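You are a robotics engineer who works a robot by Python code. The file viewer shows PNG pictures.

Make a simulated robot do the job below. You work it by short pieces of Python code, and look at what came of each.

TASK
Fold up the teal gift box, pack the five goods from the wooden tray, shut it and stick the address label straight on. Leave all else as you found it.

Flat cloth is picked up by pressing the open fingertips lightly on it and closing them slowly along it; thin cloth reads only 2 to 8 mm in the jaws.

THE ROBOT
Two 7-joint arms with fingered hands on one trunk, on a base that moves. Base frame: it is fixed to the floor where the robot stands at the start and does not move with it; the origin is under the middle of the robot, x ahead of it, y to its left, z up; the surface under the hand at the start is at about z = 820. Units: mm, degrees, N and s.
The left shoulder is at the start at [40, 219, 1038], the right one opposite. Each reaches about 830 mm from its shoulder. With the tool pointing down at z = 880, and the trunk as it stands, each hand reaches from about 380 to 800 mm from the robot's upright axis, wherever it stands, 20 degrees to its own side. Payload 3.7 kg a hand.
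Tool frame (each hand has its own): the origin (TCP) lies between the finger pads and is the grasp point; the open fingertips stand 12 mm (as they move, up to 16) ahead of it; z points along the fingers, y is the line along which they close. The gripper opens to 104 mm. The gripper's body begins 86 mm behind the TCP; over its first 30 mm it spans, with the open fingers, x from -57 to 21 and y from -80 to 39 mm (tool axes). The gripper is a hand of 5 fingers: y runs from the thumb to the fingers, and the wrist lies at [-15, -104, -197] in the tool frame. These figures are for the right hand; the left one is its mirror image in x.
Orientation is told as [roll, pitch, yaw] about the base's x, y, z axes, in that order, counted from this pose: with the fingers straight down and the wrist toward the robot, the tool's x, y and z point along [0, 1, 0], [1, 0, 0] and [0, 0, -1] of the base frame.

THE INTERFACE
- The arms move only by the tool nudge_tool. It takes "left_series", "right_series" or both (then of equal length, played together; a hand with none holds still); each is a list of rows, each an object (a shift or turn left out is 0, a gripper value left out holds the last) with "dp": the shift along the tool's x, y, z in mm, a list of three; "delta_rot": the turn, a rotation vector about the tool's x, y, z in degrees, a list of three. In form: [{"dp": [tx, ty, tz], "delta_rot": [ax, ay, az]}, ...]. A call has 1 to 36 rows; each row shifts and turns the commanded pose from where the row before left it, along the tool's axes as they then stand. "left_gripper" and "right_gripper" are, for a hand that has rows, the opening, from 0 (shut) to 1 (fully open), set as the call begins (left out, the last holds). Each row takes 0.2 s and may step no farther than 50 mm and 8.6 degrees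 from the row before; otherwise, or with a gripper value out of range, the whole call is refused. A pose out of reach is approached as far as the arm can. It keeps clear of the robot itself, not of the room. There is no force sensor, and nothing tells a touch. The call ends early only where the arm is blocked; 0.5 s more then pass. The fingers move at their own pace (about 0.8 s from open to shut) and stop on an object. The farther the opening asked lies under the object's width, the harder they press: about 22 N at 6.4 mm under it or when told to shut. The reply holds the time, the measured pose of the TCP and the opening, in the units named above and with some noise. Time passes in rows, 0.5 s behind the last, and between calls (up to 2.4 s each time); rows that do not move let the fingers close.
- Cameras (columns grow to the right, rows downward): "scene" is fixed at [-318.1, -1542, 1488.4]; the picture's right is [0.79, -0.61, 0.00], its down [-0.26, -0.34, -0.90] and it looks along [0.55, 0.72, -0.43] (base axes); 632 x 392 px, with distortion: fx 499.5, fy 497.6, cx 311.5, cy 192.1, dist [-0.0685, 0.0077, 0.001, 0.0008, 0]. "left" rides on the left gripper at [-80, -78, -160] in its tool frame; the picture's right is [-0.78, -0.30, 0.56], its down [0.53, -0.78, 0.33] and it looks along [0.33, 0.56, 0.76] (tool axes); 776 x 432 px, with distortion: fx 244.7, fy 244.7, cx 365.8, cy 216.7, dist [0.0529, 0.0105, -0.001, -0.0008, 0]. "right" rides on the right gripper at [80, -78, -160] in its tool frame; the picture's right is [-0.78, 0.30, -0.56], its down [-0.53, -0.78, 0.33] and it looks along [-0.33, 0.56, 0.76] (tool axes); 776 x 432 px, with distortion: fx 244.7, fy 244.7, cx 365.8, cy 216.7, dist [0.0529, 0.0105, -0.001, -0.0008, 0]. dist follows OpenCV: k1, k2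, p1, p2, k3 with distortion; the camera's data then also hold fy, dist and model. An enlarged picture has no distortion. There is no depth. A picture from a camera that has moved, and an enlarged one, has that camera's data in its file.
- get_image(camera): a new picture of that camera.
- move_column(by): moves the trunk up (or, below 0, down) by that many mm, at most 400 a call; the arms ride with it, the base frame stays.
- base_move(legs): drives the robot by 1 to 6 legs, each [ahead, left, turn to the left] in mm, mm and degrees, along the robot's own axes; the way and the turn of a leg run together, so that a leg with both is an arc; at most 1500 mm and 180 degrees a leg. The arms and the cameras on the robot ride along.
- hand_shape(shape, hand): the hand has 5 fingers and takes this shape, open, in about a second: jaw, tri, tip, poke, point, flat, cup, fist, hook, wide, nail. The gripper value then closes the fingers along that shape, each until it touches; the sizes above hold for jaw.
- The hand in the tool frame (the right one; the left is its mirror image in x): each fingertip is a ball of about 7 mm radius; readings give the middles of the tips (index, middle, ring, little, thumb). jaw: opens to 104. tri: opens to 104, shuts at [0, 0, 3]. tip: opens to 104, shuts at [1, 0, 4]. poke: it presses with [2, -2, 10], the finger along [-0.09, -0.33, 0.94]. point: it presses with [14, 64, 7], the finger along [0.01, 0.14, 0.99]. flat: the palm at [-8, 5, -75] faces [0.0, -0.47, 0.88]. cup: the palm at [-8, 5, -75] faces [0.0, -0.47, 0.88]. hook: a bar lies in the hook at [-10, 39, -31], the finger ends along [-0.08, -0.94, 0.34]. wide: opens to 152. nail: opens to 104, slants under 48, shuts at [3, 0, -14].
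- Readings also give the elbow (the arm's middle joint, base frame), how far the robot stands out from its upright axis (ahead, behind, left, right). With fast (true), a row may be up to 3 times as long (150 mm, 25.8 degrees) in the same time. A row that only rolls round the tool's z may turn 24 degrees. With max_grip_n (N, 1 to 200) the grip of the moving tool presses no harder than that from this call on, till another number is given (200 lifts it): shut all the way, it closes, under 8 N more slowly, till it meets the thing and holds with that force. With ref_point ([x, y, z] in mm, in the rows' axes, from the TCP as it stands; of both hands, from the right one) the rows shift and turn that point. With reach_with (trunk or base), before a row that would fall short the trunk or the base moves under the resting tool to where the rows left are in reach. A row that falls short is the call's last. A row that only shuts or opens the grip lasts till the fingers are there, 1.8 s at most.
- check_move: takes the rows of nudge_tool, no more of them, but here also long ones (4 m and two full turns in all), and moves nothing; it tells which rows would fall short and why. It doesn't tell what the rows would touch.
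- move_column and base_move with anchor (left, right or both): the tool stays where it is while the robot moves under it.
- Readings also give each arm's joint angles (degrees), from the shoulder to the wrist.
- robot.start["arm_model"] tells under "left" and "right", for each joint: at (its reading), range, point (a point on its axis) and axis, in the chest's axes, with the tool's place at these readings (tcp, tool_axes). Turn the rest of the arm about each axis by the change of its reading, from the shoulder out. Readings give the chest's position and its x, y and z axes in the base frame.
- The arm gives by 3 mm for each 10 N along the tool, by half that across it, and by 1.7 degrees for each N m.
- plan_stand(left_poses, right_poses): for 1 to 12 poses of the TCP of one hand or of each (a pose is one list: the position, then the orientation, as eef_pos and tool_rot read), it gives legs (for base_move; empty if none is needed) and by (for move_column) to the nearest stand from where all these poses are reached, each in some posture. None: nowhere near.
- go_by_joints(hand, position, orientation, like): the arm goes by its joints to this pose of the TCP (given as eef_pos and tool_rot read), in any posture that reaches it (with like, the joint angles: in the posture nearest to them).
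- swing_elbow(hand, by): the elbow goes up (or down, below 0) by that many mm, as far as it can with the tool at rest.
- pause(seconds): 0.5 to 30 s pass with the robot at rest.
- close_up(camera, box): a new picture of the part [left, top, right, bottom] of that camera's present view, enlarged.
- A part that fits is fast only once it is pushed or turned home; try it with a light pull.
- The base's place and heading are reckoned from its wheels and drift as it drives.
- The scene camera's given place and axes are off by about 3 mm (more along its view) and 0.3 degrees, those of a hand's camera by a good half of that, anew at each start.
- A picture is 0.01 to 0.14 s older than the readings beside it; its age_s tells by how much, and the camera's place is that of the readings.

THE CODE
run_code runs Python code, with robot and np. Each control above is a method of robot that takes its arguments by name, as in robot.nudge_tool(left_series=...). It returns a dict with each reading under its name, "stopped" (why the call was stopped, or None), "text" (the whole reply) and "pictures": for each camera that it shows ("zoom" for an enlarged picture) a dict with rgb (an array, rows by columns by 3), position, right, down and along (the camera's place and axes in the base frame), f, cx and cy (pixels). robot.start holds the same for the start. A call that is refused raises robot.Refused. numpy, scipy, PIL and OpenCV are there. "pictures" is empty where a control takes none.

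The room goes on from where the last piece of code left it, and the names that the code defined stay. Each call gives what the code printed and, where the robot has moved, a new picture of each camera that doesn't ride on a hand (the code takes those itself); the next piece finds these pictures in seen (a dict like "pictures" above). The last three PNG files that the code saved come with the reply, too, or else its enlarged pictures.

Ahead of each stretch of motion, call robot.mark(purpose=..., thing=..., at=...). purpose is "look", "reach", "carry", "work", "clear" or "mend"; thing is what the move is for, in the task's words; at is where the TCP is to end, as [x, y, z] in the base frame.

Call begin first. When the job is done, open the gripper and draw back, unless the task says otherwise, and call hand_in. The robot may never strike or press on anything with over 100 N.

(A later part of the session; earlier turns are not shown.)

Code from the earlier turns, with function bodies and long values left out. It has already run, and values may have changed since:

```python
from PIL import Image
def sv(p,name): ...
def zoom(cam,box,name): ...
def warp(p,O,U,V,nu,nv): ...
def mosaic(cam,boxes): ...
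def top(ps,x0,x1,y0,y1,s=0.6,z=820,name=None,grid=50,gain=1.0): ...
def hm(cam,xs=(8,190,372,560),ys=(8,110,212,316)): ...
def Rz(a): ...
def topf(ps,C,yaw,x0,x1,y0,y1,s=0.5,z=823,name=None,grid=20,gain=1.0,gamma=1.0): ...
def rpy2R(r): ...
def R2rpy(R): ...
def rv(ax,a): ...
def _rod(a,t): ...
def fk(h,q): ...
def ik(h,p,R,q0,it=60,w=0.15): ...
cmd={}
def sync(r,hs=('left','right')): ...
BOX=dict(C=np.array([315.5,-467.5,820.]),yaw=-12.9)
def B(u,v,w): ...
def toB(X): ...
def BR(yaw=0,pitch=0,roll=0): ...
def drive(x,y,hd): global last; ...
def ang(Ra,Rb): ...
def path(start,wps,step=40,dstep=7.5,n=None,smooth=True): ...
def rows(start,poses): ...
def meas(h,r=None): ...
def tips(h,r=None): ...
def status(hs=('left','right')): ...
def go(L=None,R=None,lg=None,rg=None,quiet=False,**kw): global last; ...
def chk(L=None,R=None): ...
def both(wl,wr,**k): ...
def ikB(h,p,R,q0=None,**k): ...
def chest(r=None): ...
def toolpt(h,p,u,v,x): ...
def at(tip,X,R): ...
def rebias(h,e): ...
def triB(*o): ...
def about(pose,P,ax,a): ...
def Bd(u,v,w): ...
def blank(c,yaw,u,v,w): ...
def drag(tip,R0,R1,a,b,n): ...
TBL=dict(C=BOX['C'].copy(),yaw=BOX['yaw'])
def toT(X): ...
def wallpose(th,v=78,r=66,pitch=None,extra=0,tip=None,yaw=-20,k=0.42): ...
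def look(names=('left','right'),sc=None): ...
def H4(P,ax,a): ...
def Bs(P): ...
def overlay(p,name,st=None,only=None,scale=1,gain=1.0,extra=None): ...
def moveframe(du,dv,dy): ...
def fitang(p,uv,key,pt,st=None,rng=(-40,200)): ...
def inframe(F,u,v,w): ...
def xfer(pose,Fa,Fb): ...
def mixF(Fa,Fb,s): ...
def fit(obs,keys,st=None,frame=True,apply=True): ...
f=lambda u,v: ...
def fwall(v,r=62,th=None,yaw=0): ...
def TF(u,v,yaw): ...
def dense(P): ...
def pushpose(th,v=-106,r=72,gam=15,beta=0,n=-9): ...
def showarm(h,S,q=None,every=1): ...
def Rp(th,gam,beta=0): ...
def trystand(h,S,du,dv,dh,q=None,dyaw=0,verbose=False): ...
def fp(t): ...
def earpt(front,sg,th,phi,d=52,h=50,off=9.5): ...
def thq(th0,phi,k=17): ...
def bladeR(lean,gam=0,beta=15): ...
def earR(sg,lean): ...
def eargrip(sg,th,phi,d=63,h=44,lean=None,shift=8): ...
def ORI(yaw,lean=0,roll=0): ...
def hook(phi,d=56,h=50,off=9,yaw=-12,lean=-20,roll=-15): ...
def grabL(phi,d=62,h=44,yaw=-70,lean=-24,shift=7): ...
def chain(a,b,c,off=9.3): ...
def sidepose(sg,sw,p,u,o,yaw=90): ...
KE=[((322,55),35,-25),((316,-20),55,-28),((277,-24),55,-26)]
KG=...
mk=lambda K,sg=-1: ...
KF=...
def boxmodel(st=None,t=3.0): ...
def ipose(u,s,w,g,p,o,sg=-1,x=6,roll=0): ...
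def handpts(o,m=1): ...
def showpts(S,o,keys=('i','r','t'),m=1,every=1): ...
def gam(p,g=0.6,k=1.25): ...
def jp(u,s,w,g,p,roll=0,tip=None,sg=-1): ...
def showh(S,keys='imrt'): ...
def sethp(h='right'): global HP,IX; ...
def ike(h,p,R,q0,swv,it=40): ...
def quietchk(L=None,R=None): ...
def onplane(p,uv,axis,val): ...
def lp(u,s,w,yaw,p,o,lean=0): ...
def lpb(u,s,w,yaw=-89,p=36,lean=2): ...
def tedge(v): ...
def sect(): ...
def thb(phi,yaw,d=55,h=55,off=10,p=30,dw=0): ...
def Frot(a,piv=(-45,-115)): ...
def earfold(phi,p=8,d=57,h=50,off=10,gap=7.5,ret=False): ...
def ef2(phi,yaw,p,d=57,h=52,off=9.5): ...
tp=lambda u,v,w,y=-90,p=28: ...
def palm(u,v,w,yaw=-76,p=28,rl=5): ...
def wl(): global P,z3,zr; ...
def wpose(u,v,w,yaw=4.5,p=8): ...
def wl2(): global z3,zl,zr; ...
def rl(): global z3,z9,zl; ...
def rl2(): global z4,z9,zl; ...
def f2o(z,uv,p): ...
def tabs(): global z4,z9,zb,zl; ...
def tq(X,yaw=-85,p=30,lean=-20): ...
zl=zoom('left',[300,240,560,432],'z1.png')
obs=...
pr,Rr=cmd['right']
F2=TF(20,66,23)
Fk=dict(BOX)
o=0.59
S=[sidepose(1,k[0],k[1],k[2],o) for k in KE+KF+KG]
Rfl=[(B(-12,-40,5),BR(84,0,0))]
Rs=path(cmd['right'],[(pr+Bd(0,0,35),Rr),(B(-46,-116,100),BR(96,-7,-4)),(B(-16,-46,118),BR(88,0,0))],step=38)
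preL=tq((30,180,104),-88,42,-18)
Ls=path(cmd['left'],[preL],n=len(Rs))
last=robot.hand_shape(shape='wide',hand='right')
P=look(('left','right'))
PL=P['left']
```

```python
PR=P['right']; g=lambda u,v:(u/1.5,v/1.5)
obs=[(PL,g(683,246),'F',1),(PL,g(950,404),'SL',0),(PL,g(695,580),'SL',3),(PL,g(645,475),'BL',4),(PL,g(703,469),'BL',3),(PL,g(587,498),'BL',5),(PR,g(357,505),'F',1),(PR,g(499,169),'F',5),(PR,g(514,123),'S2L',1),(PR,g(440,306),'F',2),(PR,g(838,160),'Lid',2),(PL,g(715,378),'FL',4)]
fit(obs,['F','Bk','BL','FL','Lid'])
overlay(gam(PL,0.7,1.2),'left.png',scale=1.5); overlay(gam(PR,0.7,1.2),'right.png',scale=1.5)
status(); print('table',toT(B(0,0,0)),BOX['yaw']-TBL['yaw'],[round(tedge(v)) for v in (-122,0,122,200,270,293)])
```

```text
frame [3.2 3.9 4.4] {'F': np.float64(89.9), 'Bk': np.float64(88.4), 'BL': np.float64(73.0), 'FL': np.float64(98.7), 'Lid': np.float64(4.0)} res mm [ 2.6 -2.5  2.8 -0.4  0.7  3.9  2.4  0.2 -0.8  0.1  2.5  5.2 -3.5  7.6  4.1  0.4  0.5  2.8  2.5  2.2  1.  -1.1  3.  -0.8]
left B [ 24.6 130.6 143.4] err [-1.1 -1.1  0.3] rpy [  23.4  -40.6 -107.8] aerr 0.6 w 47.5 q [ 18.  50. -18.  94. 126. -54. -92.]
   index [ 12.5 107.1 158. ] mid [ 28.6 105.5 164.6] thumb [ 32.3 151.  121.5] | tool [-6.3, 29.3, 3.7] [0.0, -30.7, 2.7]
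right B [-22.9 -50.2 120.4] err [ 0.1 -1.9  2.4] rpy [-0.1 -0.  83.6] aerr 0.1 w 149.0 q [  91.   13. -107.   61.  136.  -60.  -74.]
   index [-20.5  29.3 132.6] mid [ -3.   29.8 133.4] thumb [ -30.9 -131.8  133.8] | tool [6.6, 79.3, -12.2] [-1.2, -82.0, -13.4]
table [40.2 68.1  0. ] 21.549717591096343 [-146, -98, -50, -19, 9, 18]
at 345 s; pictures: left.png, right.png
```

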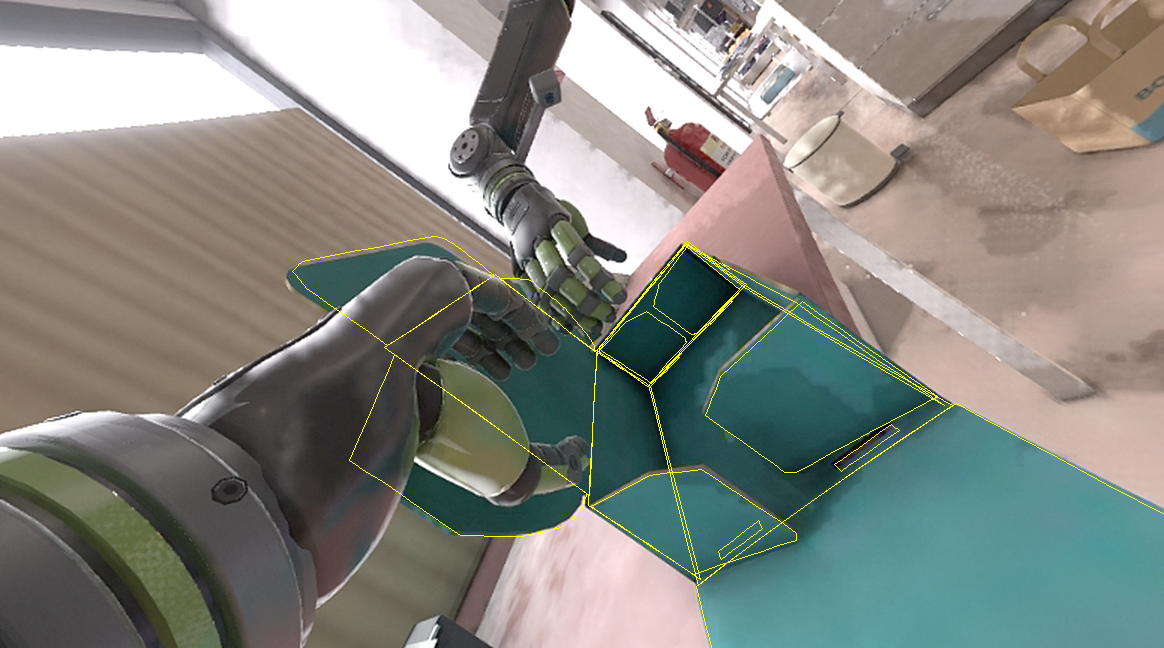

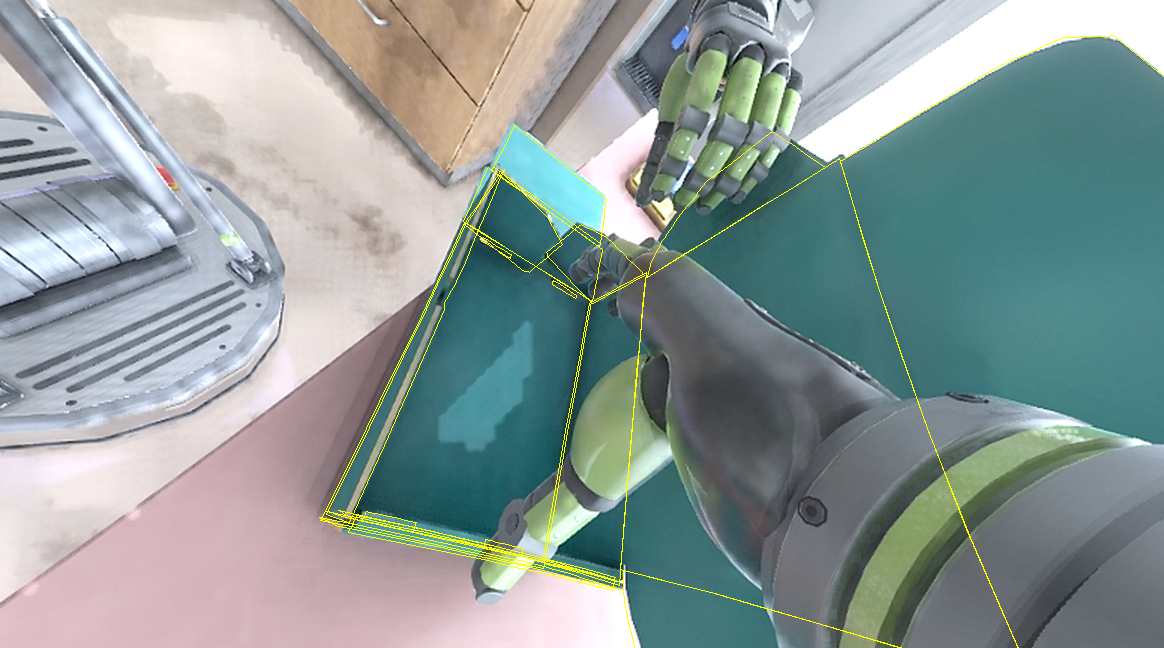

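```python
hold=lambda w:(B(-14,-36,w),BR(88,0,0))
Rs=[hold(112),hold(80),hold(45),hold(20),hold(9),hold(2)]
F0=dict(C=BOX['C'].copy(),yaw=BOX['yaw']); F1=TF(22,70,25)
Rd=[xfer(hold(1),F0,mixF(F0,F1,s_)) for s_ in (0.15,0.5,0.85,1.0)]
preL=tq((30,176,100),-88,42,-18)
Ld=[xfer(p_,F0,mixF(F0,F1,s_)) for s_,p_ in zip((0.15,0.5,0.85,1.0),path(cmd['left'],[preL],n=4))]
print(quietchk(L=[cmd['left']]*6+Ld,R=Rs+Rd))
robot.mark(purpose='work',thing='gift box (hold its floor, slide it to the edge)',at=Rd[-1][0].round().tolist())
go(L=[cmd['left']]*6+Ld,R=Rs+Rd,rg=0.74,quiet=True); BOX.update(F1); status(); print(tips('right'))
P=look(('left',)); PL=P['left']; overlay(gam(PL,0.7,1.2),'left.png',scale=1.5)
zl=zoom('left',[370,190,660,420],'z1.png'); sv(gam(zl,0.6,1.2),'z1.png')
```

```text
every row is in reach
left B [ 16.6 131.2 139.7] err [-2.2 -2.   0.6] rpy [  23.2  -40.6 -103.1] aerr 0.7 w 47.5 q [  4.  55. -12. 107. 124. -40. -89.]
   index [  6.5 106.8 154.3] mid [ 22.7 106.5 160.8] thumb [ 22.6 152.1 117.8] | tool [-6.3, 29.3, 3.7] [0.0, -30.7, 2.7]
right B [ -8.3 -36.7  10.4] err [ 5.7 -0.7  9.4] rpy [-0.8 -1.3 87. ] aerr 1.8 w 110.7 q [  76.    4. -105.   44.  133.  -62.  -90.]
   index [-11.7  26.8  10.6] mid [ 6.  27.6 11.3] thumb [ -11.6 -101.     9.7] | tool [6.7, 63.3, 1.1] [-0.1, -64.3, -0.8]
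[[ -11.7   26.8   10.6]
 [   6.    27.6   11.3]
 [  23.2   25.9   14.2]
 [  36.4   20.1   33.7]
 [ -11.6 -101.     9.7]]
at 348 s; pictures: scene, left.png, z1.png
```

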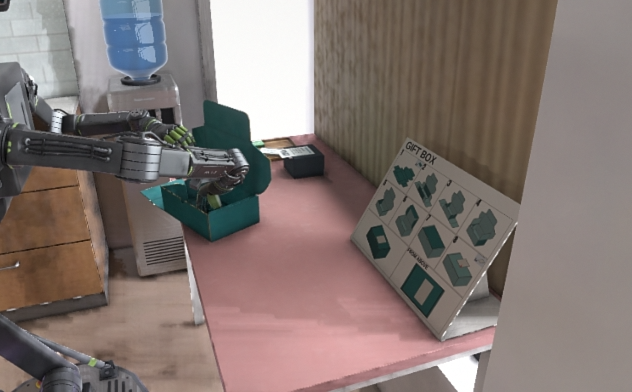

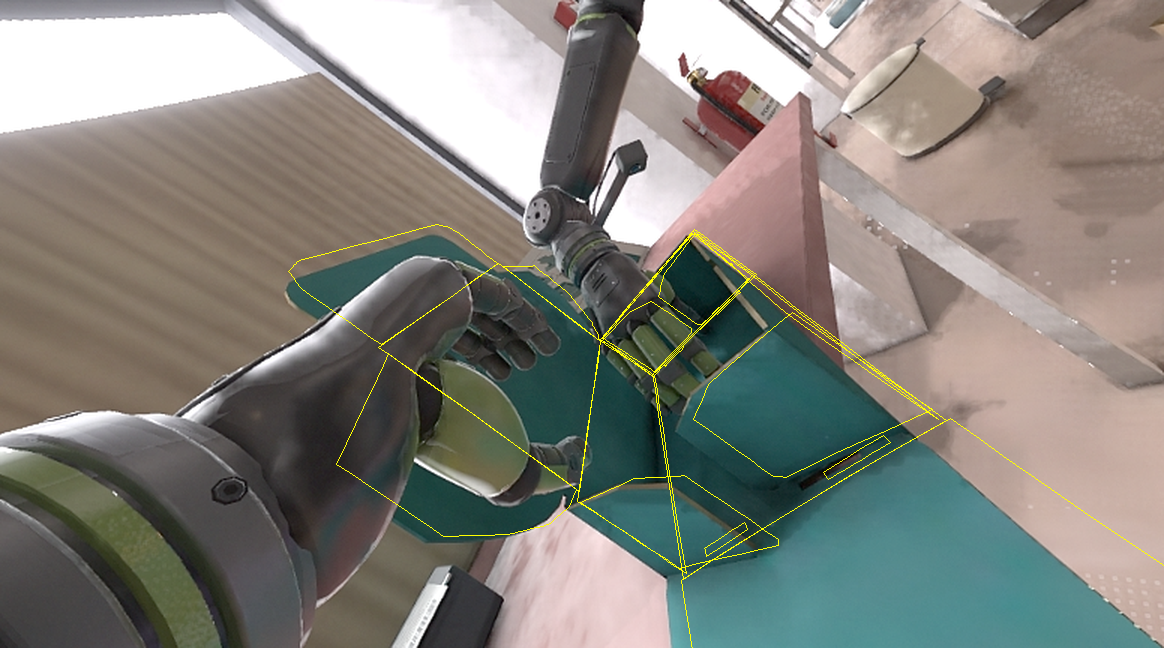

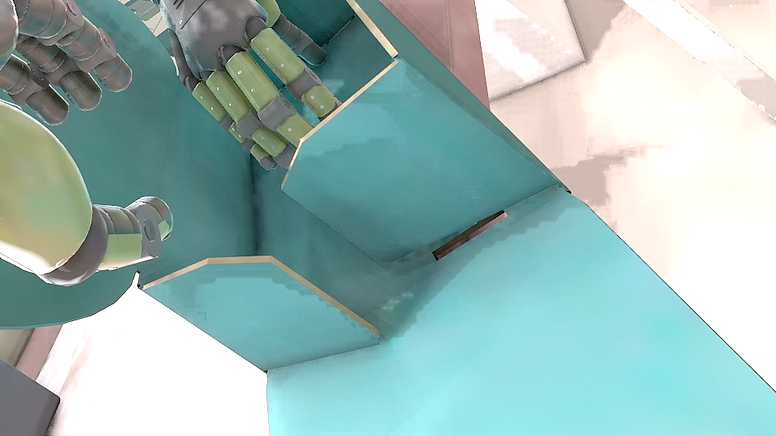

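```python
import inspect
obs=[(zl,(570,193),'SL',0),(zl,(267,372),'SL',3),(zl,(208,263),'BL',4),(zl,(271,262),'BL',3),(zl,(143,286),'BL',5),(zl,(281,188),'FL',3),(zl,(301,139),'FL',4),(zl,(396,57),'F',5)]
x=fit(obs,['BL','FL','F','Bk'],apply=False)
P=look(sc=[230,120,480,290])
overlay(P['left'],'left.png',scale=1.6); overlay(P['right'],'right.png',scale=1.6); overlay(P['scene'],'z3.png')
print([tedge(v) for v in (130,200,270)])
```

```text
frame [ 8.9 -2.9 -2.2] {'BL': np.float64(72.2), 'FL': np.float64(95.8), 'F': np.float64(87.2), 'Bk': np.float64(89.2)} res mm [ 0.  -0.7 -1.   1.5  0.4 -0.5 -1.2  0.2  1.  -1.   0.  -0.6  0.4  0.9  0.5  0.2]
[np.float64(-19.926592524112078), np.float64(12.714943546737823), np.float64(45.356479617587745)]
at 348 s; pictures: left.png, right.png, z3.png
```

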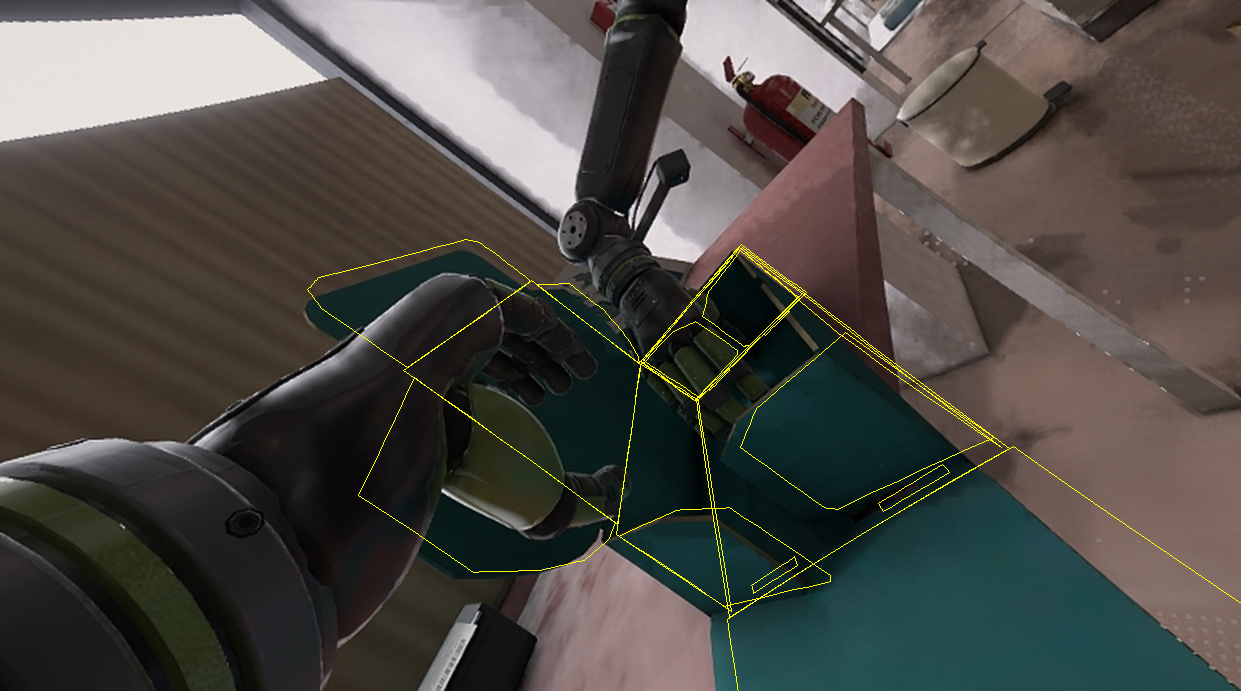

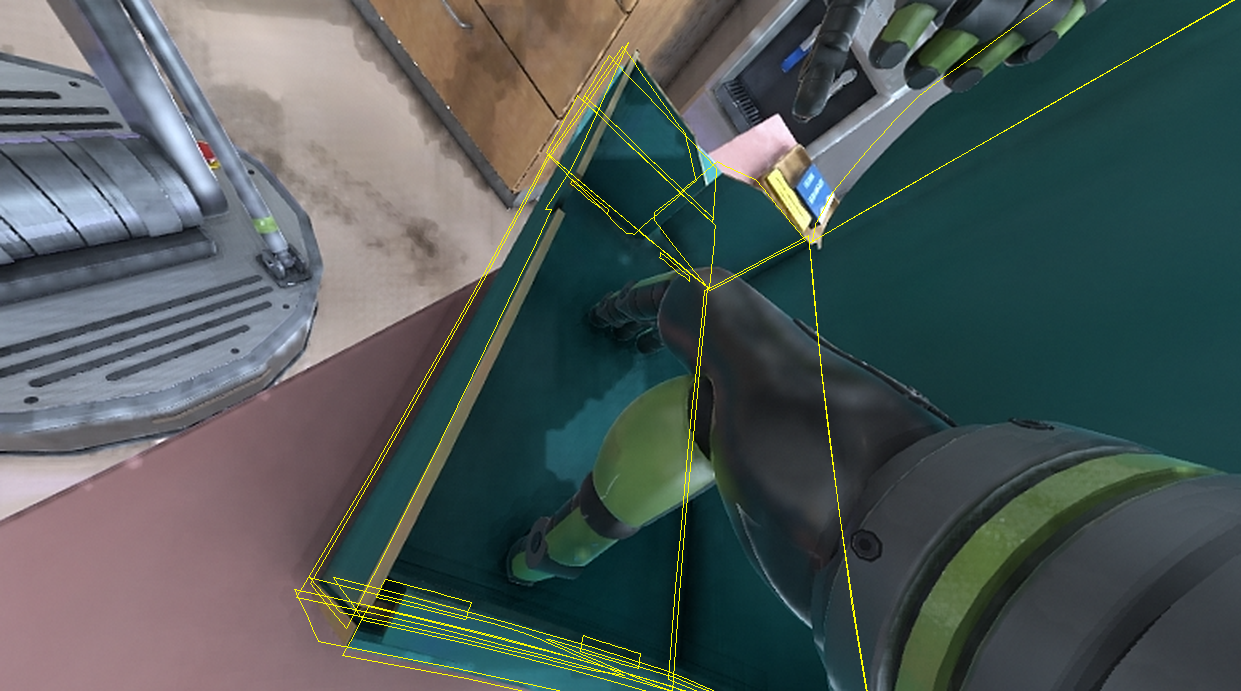

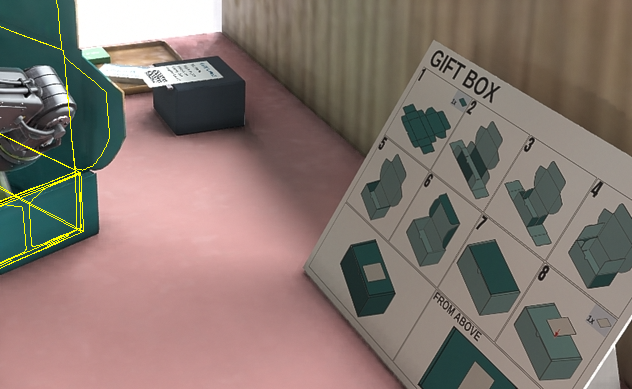

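```python
x=fit(obs,['BL','FL','F','Bk'],apply=True)
overlay(P['left'],'left.png',scale=1.6); overlay(P['right'],'right.png',scale=1.6)
S=robot.get_image(camera='scene')['pictures']['scene']; 
zs=zoom('scene',[60,90,330,300],'z3.png'); overlay(zs,'z3.png',scale=1.6)
print([tedge(v) for v in (130,200,270,290)], BOX); status()
print(KE,KF,KG,sep='\n')
```

```text
frame [ 8.9 -2.9 -2.2] {'BL': np.float64(72.2), 'FL': np.float64(95.8), 'F': np.float64(87.2), 'Bk': np.float64(89.2)} res mm [ 0.  -0.7 -1.   1.5  0.4 -0.5 -1.2  0.2  1.  -1.   0.  -0.6  0.4  0.9  0.5  0.2]
[np.float64(-34.685921657668935), np.float64(-5.298907289465318), np.float64(24.088107078738286), np.float64(32.48439689822502)] {'C': array([ 210.1, -358.7,  820. ]), 'yaw': np.float64(5.673370038413538)}
left B [  2.5 134.3 139.7] err [-2.2 -2.   0.6] rpy [  23.2  -40.6 -100.9] aerr 0.7 w 47.5 q [  4.  55. -12. 107. 124. -40. -89.]
   index [ -6.7 109.5 154.3] mid [  9.5 109.8 160.8] thumb [  7.6 155.4 117.8] | tool [-6.3, 29.3, 3.7] [0.0, -30.7, 2.7]
right B [-15.9 -34.5  10.4] err [ 5.7 -0.5  9.4] rpy [-0.8 -1.3 89.2] aerr 1.8 w 110.7 q [  76.    4. -105.   44.  133.  -62.  -90.]
   index [-21.7  28.9  10.6] mid [-4.1 30.3 11.3] thumb [-16.7 -98.8   9.7] | tool [6.7, 63.3, 1.1] [-0.1, -64.3, -0.8]
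[((322, 55), 35, -25), ((316, -20), 55, -28), ((277, -24), 55, -26)]
[(array([274.9,  32. ]), 55, -28), (array([251.6,  79.6]), 55, -25), (array([212.6, 113.9]), 55, -22), (array([172.4, 130. ]), 55, -19), (array([130.6, 134. ]), 55, -17), (array([ 91.7, 127.1]), 53, -15)]
[(array([ 79.4, 113.3]), 40, -15), (array([73.4, 96.4]), 31, -15), (array([73. , 83.3]), 24, -15), (array([77.2, 66.7]), 16, -15), (array([84.2, 54.1]), 10, -15)]
at 348 s; pictures: left.png, right.png, z3.png
```

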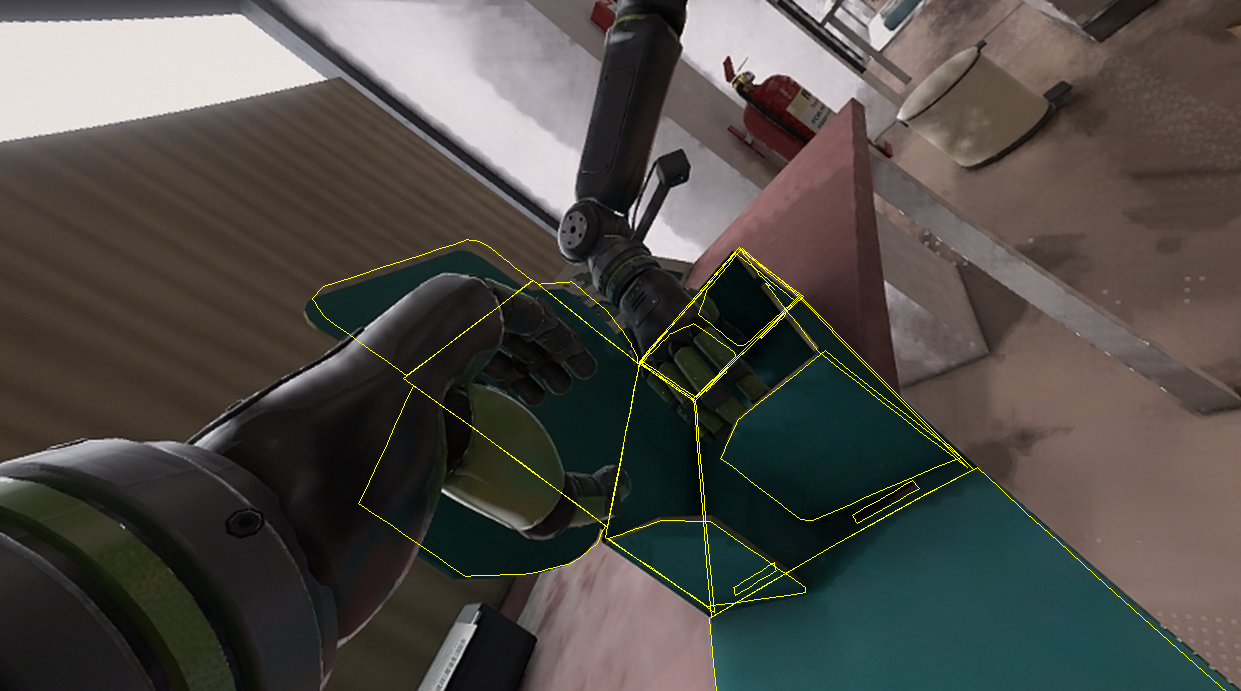

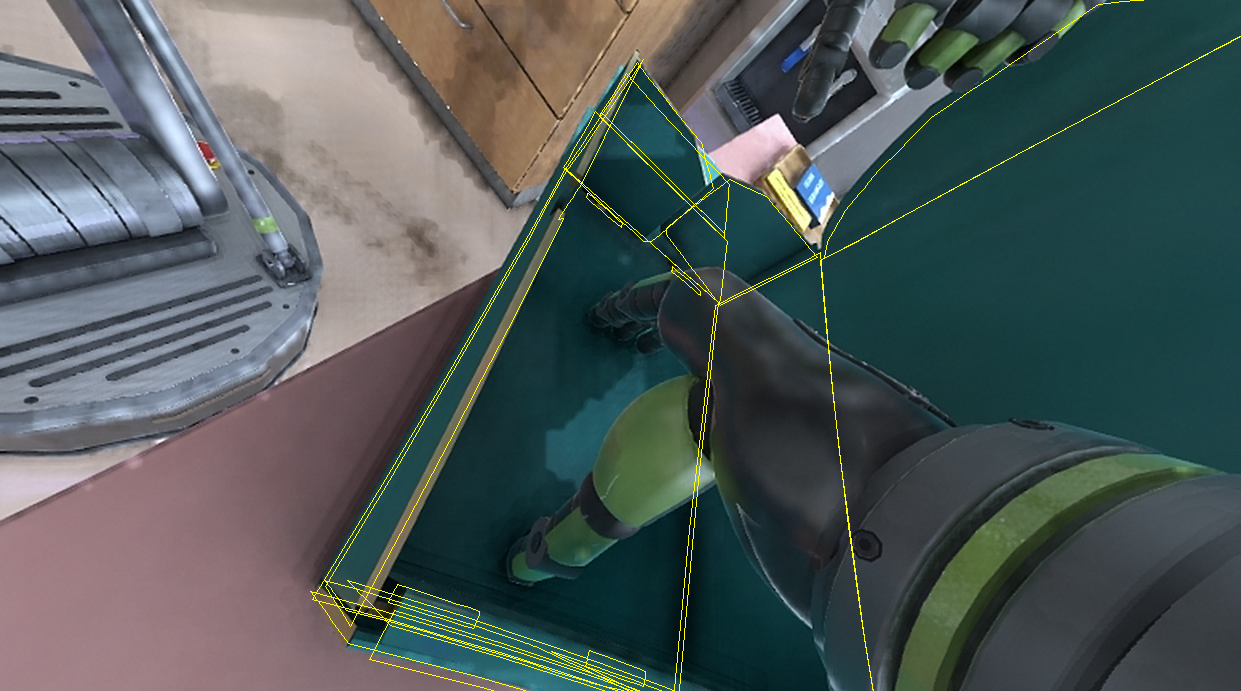

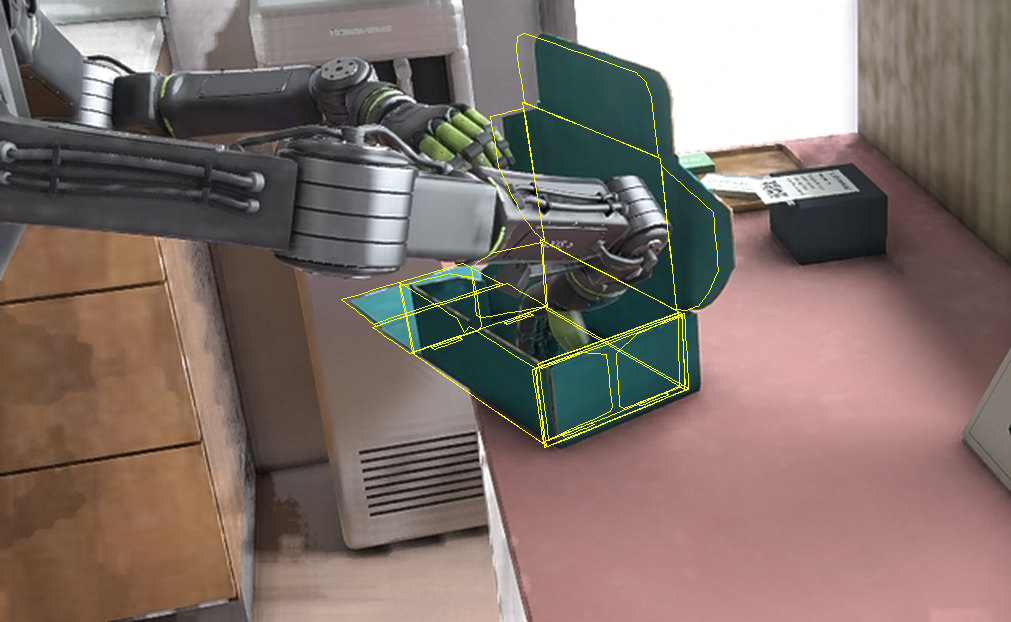

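```python
TH=np.array([0,-30.7,2.7])
def ltips(S,tl=None):
    tl=np.array(last['left_fingertips']) if tl is None else tl
    return toB(S[0]+tl@S[1].T)
W=[]
for ph,p,ln,yw,d in [(60,42,-18,-88,55),(80,42,-18,-88,55),(100,42,-20,-88,55),(120,43,-22,-86,55),(138,44,-24,-82,53),(152,45,-25,-78,52)]:
    S=tq(earpt(0,1,89,ph,d=d,h=54,off=10),yw,p,ln); W.append(S)
    t=ltips(S); print(ph,'thumb',t[4],'idx',t[0],'ring',t[2],'lit',t[3],'mcp-little',toB(S[0]+S[1]@np.array([58,28,-76])),'side',toB(S[0]+S[1]@np.array([58,41,-129])))
pr,Rr=meas('right')
for n,x in [('pip',(6,55,-33)),('mcp',(6,28+12,-76)),('back',(0,39,-110))]: print(n,toB(pr+Rr@np.array(x)))
print(quietchk(path(cmd['left'],W),None))
```

```text
60 thumb [ 37.3 158.7  56.2] idx [ 20.7 113.2  92.3] ring [ 52.  115.5 106.9] lit [ 62.9 123.2 121.4] mcp-little [ 61.9 169.7 167. ] side [ 46.2 195.5 212.5]
80 thumb [ 27.5 141.9  56.4] idx [10.9 96.4 92.4] ring [ 42.2  98.8 107.1] lit [ 53.1 106.4 121.6] mcp-little [ 52.1 153.  167.2] side [ 36.4 178.7 212.7]
100 thumb [ 24.1 122.8  56.5] idx [ 6.1 77.3 91.9] ring [ 37.   79.7 107.6] lit [ 47.3  87.3 122.5] mcp-little [ 44.8 133.9 168.1] side [ 27.5 159.6 212.9]
120 thumb [ 27.3 103.7  56.4] idx [ 9.3 58.8 92.5] ring [ 39.5  62.4 109.2] lit [ 49.1  70.7 124.2] mcp-little [ 43.7 118.4 168.3] side [ 24.1 145.  211.8]
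138 thumb [37.1 89.8 56.2] idx [20.3 45.5 93.6] ring [ 49.5  51.5 111.2] lit [ 58.1  61.  126.2] mcp-little [ 48.3 110.2 167.9] side [ 25.7 137.4 209.4]
152 thumb [46.7 81.3 56.1] idx [31.6 37.8 95.1] ring [ 60.1  46.2 113. ] lit [ 67.8  56.9 127.6] mcp-little [ 54.4 107.2 166.9] side [ 29.3 134.8 206.7]
pip [-21.6  19.8  44.6]
mcp [-22.4   3.9  87.2]
back [-16.9   2.  121.2]
every row is in reach
at 348 s; pictures: scene
```

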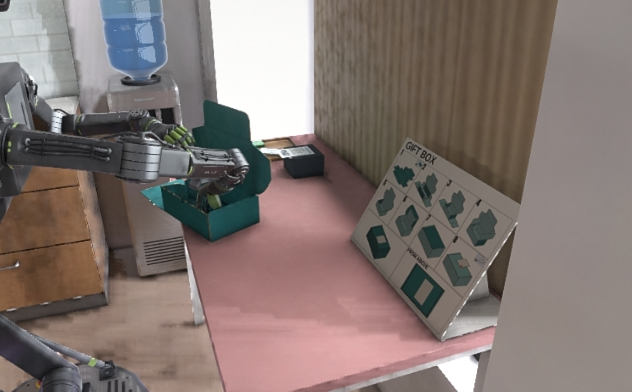

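```python
W=[tq(earpt(0,1,89,ph,d=d,h=54,off=of),yw,p,ln) for ph,p,ln,yw,d,of in [(70,42,-18,-88,55,15),(85,42,-18,-88,55,10),(102,42,-20,-88,55,10),(120,43,-22,-88,55,10),(138,44,-24,-87,53,10),(156,45,-26,-86,52,10)]]
print(ltips(W[-1]))
robot.mark(purpose='work',thing='left back ear of the gift box',at=list(map(float,W[-1][0])))
L=path(cmd['left'],W,step=22)
# let the residual sideways drag of the right hand out at the same time
pr,Rr=meas('right'); hb=toB(pr)
hold=lambda w:(B(-17,-35,w),BR(89,0,0))
L,R=L,path(cmd['right'],[hold(1)],n=3)
go(L,R)
P=look(); overlay(P['left'],'left.png',st={'BL':156},scale=1.6); overlay(P['right'],'right.png',st={'BL':156},scale=1.6)
```

```text
[[ 28.4  35.6  92.1]
 [ 43.5  35.8 101. ]
 [ 57.4  39.3 110.8]
 [ 66.   48.  126.2]
 [ 49.7  79.1  56. ]]
left B [38.5 57.1 76.5] err [-2.  -2.2 -1.4] rpy [  35.3  -41.6 -110.2] aerr 0.6 w 46.2 q [  15.   36.  -20.   89.  119.  -43. -107.]
   index [26.8 32.  92.2] mid [41.7 33.8 99.8] thumb [47.4 76.3 54.4] | tool [-5.7, 31.0, 4.0] [-0.1, -30.5, 3.0]
right B [-16.4 -33.6   9.9] err [0.6 1.4 8.9] rpy [-0.5 -1.2 89.3] aerr 1.3 w 112.1 q [  76.    3. -104.   43.  133.  -63.  -90.]
   index [-22.3  29.7  10.1] mid [-4.5 30.   9.5] thumb [-17.1 -97.9   9.4] | tool [6.7, 63.3, 1.1] [-0.1, -64.3, -0.8]
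at 351 s; pictures: scene, left.png, right.png
```

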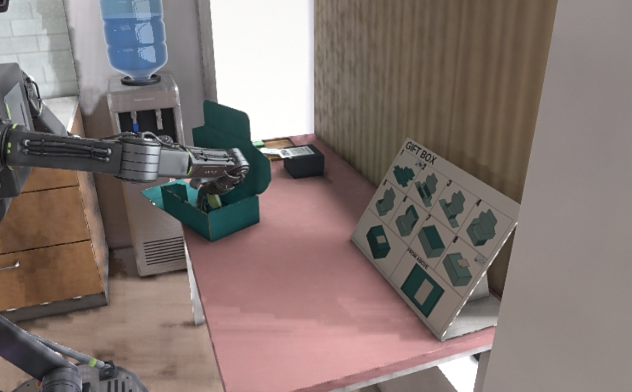

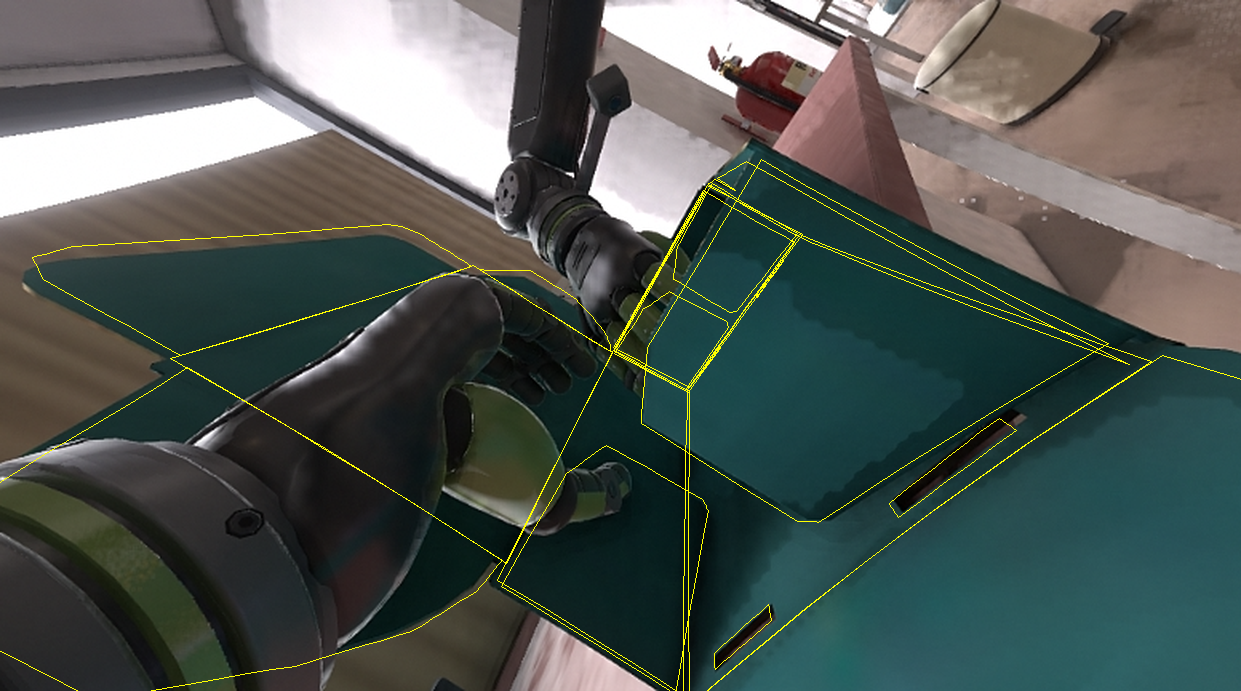

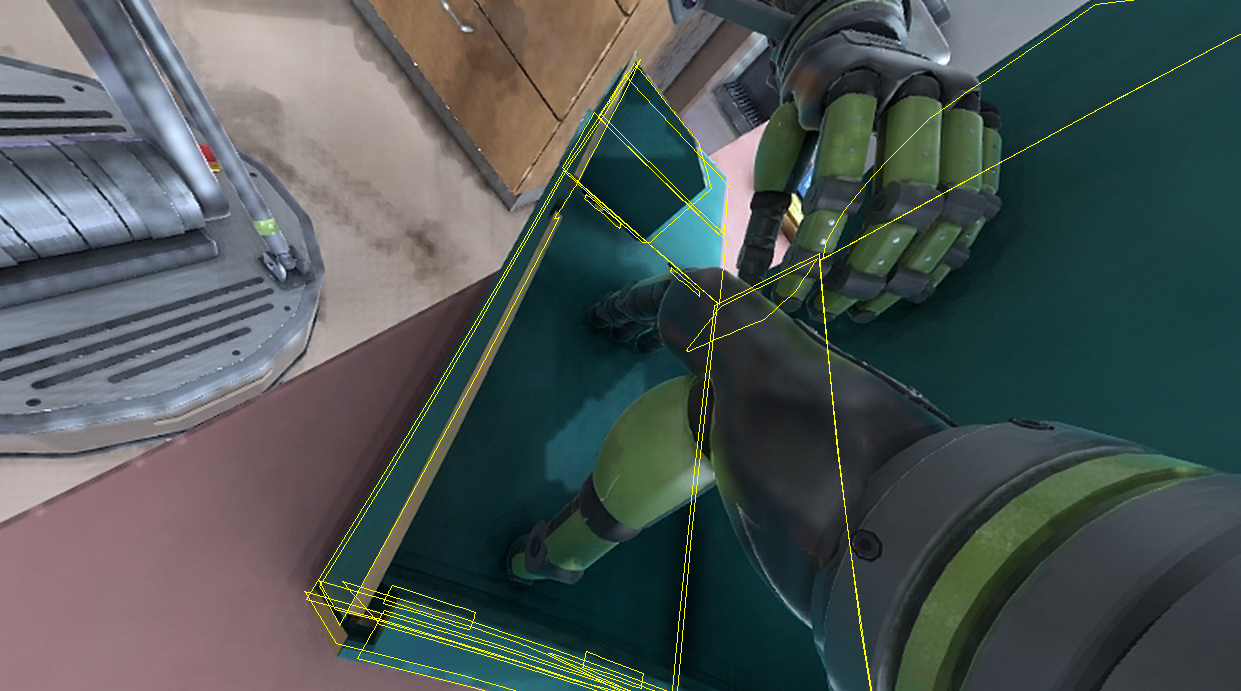

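```python
W=[tq((30,112,60),-88,44,-22), tq((10,185,68),-89,41,-14), sidepose(1,(322,55),35,-27,0.59)]
L=path(cmd['left'],W,step=42)
for S in L: 
    t=ltips(S); print(t[0],t[3],t[4])
print(quietchk(L,None))
robot.mark(purpose='reach',thing='left side wall of the gift box',at=list(map(float,W[-1][0])))
go(L,None,lg=0.59)
P=look(); overlay(P['left'],'left.png',st={'BL':90},scale=1.6); overlay(P['right'],'right.png',st={'BL':90},scale=1.6)
```

```text
[10.  67.9 97.5] [ 50.1  79.7 128. ] [ 29.4 113.   60.1]
[  1.1 104.9 102.7] [ 43.3 115.9 130.5] [ 17.7 151.1  65.3]
[ -5.3 142.8 105.1] [ 38.8 153.  130.1] [  8.7 190.1  67.9]
[-11.9 180.  102.4] [ 33.3 189.7 125.5] [  0.3 228.1  65.6]
[-18.1 217.1  95.8] [ 28.2 226.3 116.9] [ -7.6 265.9  59.4]
[-23.8 254.1  85. ] [ 23.5 262.8 104.1] [-14.9 303.6  49.2]
[-28.7 290.9  70.2] [ 19.5 299.2  87.2] [-21.4 341.1  35. ]
[-32.7 327.5  51.2] [ 16.2 335.4  66. ] [-27.1 378.4  16.7]
every row is in reach
left B [-29.8 353.3  36.9] err [-2.8 -1.9  0.2] rpy [ -0.1 -35.6 -89.7] aerr 0.7 w 61.6 q [ -19.   62.    5.   79.  142.  -74. -105.]
   index [-35.6 321.1  55. ] mid [-18.6 320.2  55.8] thumb [-29.5 382.7  12.2] | tool [-6.0, 36.7, 4.0] [0.5, -38.3, 3.0]
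at 353 s; pictures: scene, left.png, right.png
```

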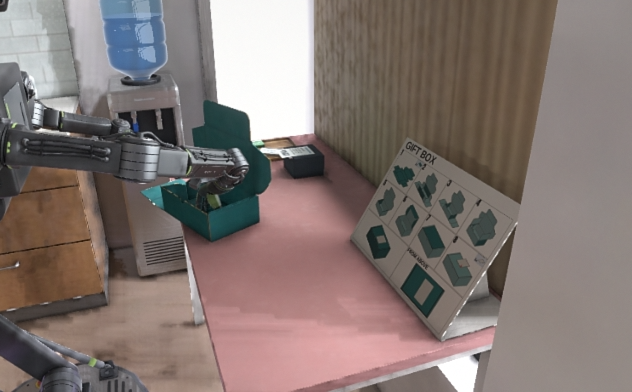

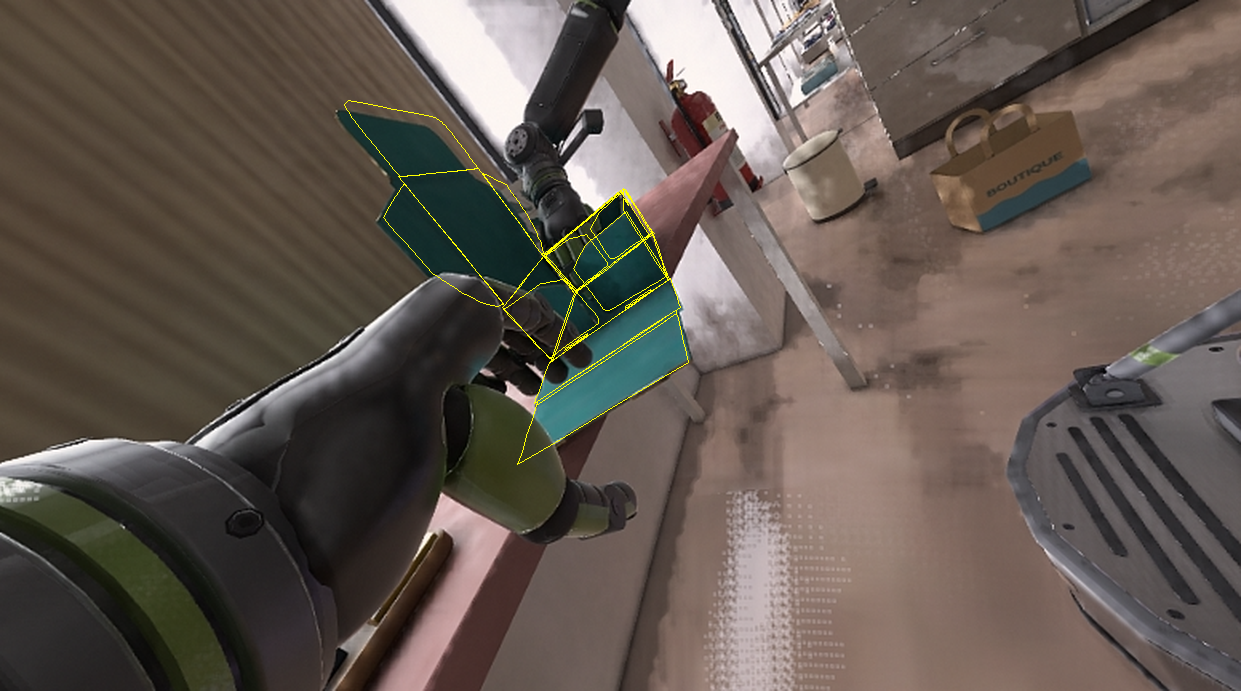

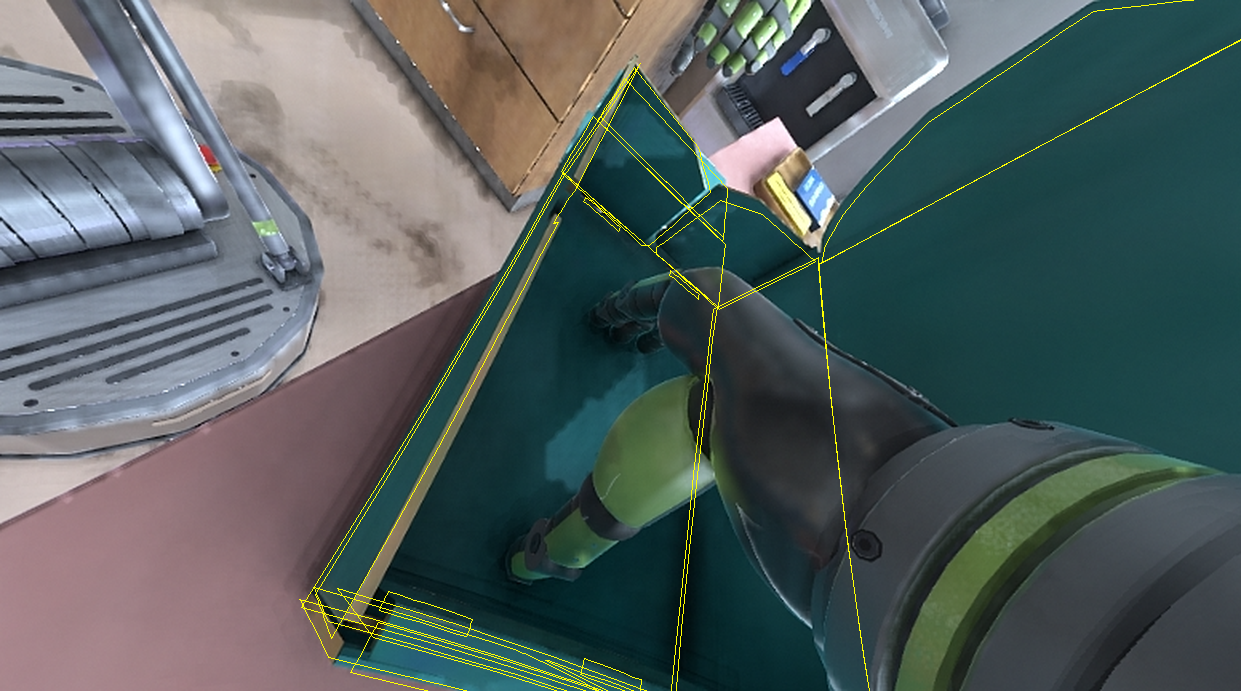

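```python
zl=zoom('left',[290,100,470,300],'z1.png'); overlay(zl,'z2.png',st={'BL':90},scale=1.5)
zr=zoom('right',[340,20,560,210],'z3.png'); overlay(zr,'z3.png',st={'BL':90},scale=1.5,gain=1.8)
I=Image.fromarray(np.clip(255*(zl['rgb']/255.)**0.6*1.15,0,255).astype(np.uint8)); I=I.resize((I.width*2,I.height*2),Image.LANCZOS); I.save('z1.png'); print(zl['rgb'].shape)
```

```text
(436, 776, 3)
at 353 s; pictures: z2.png, z3.png, z1.png
```

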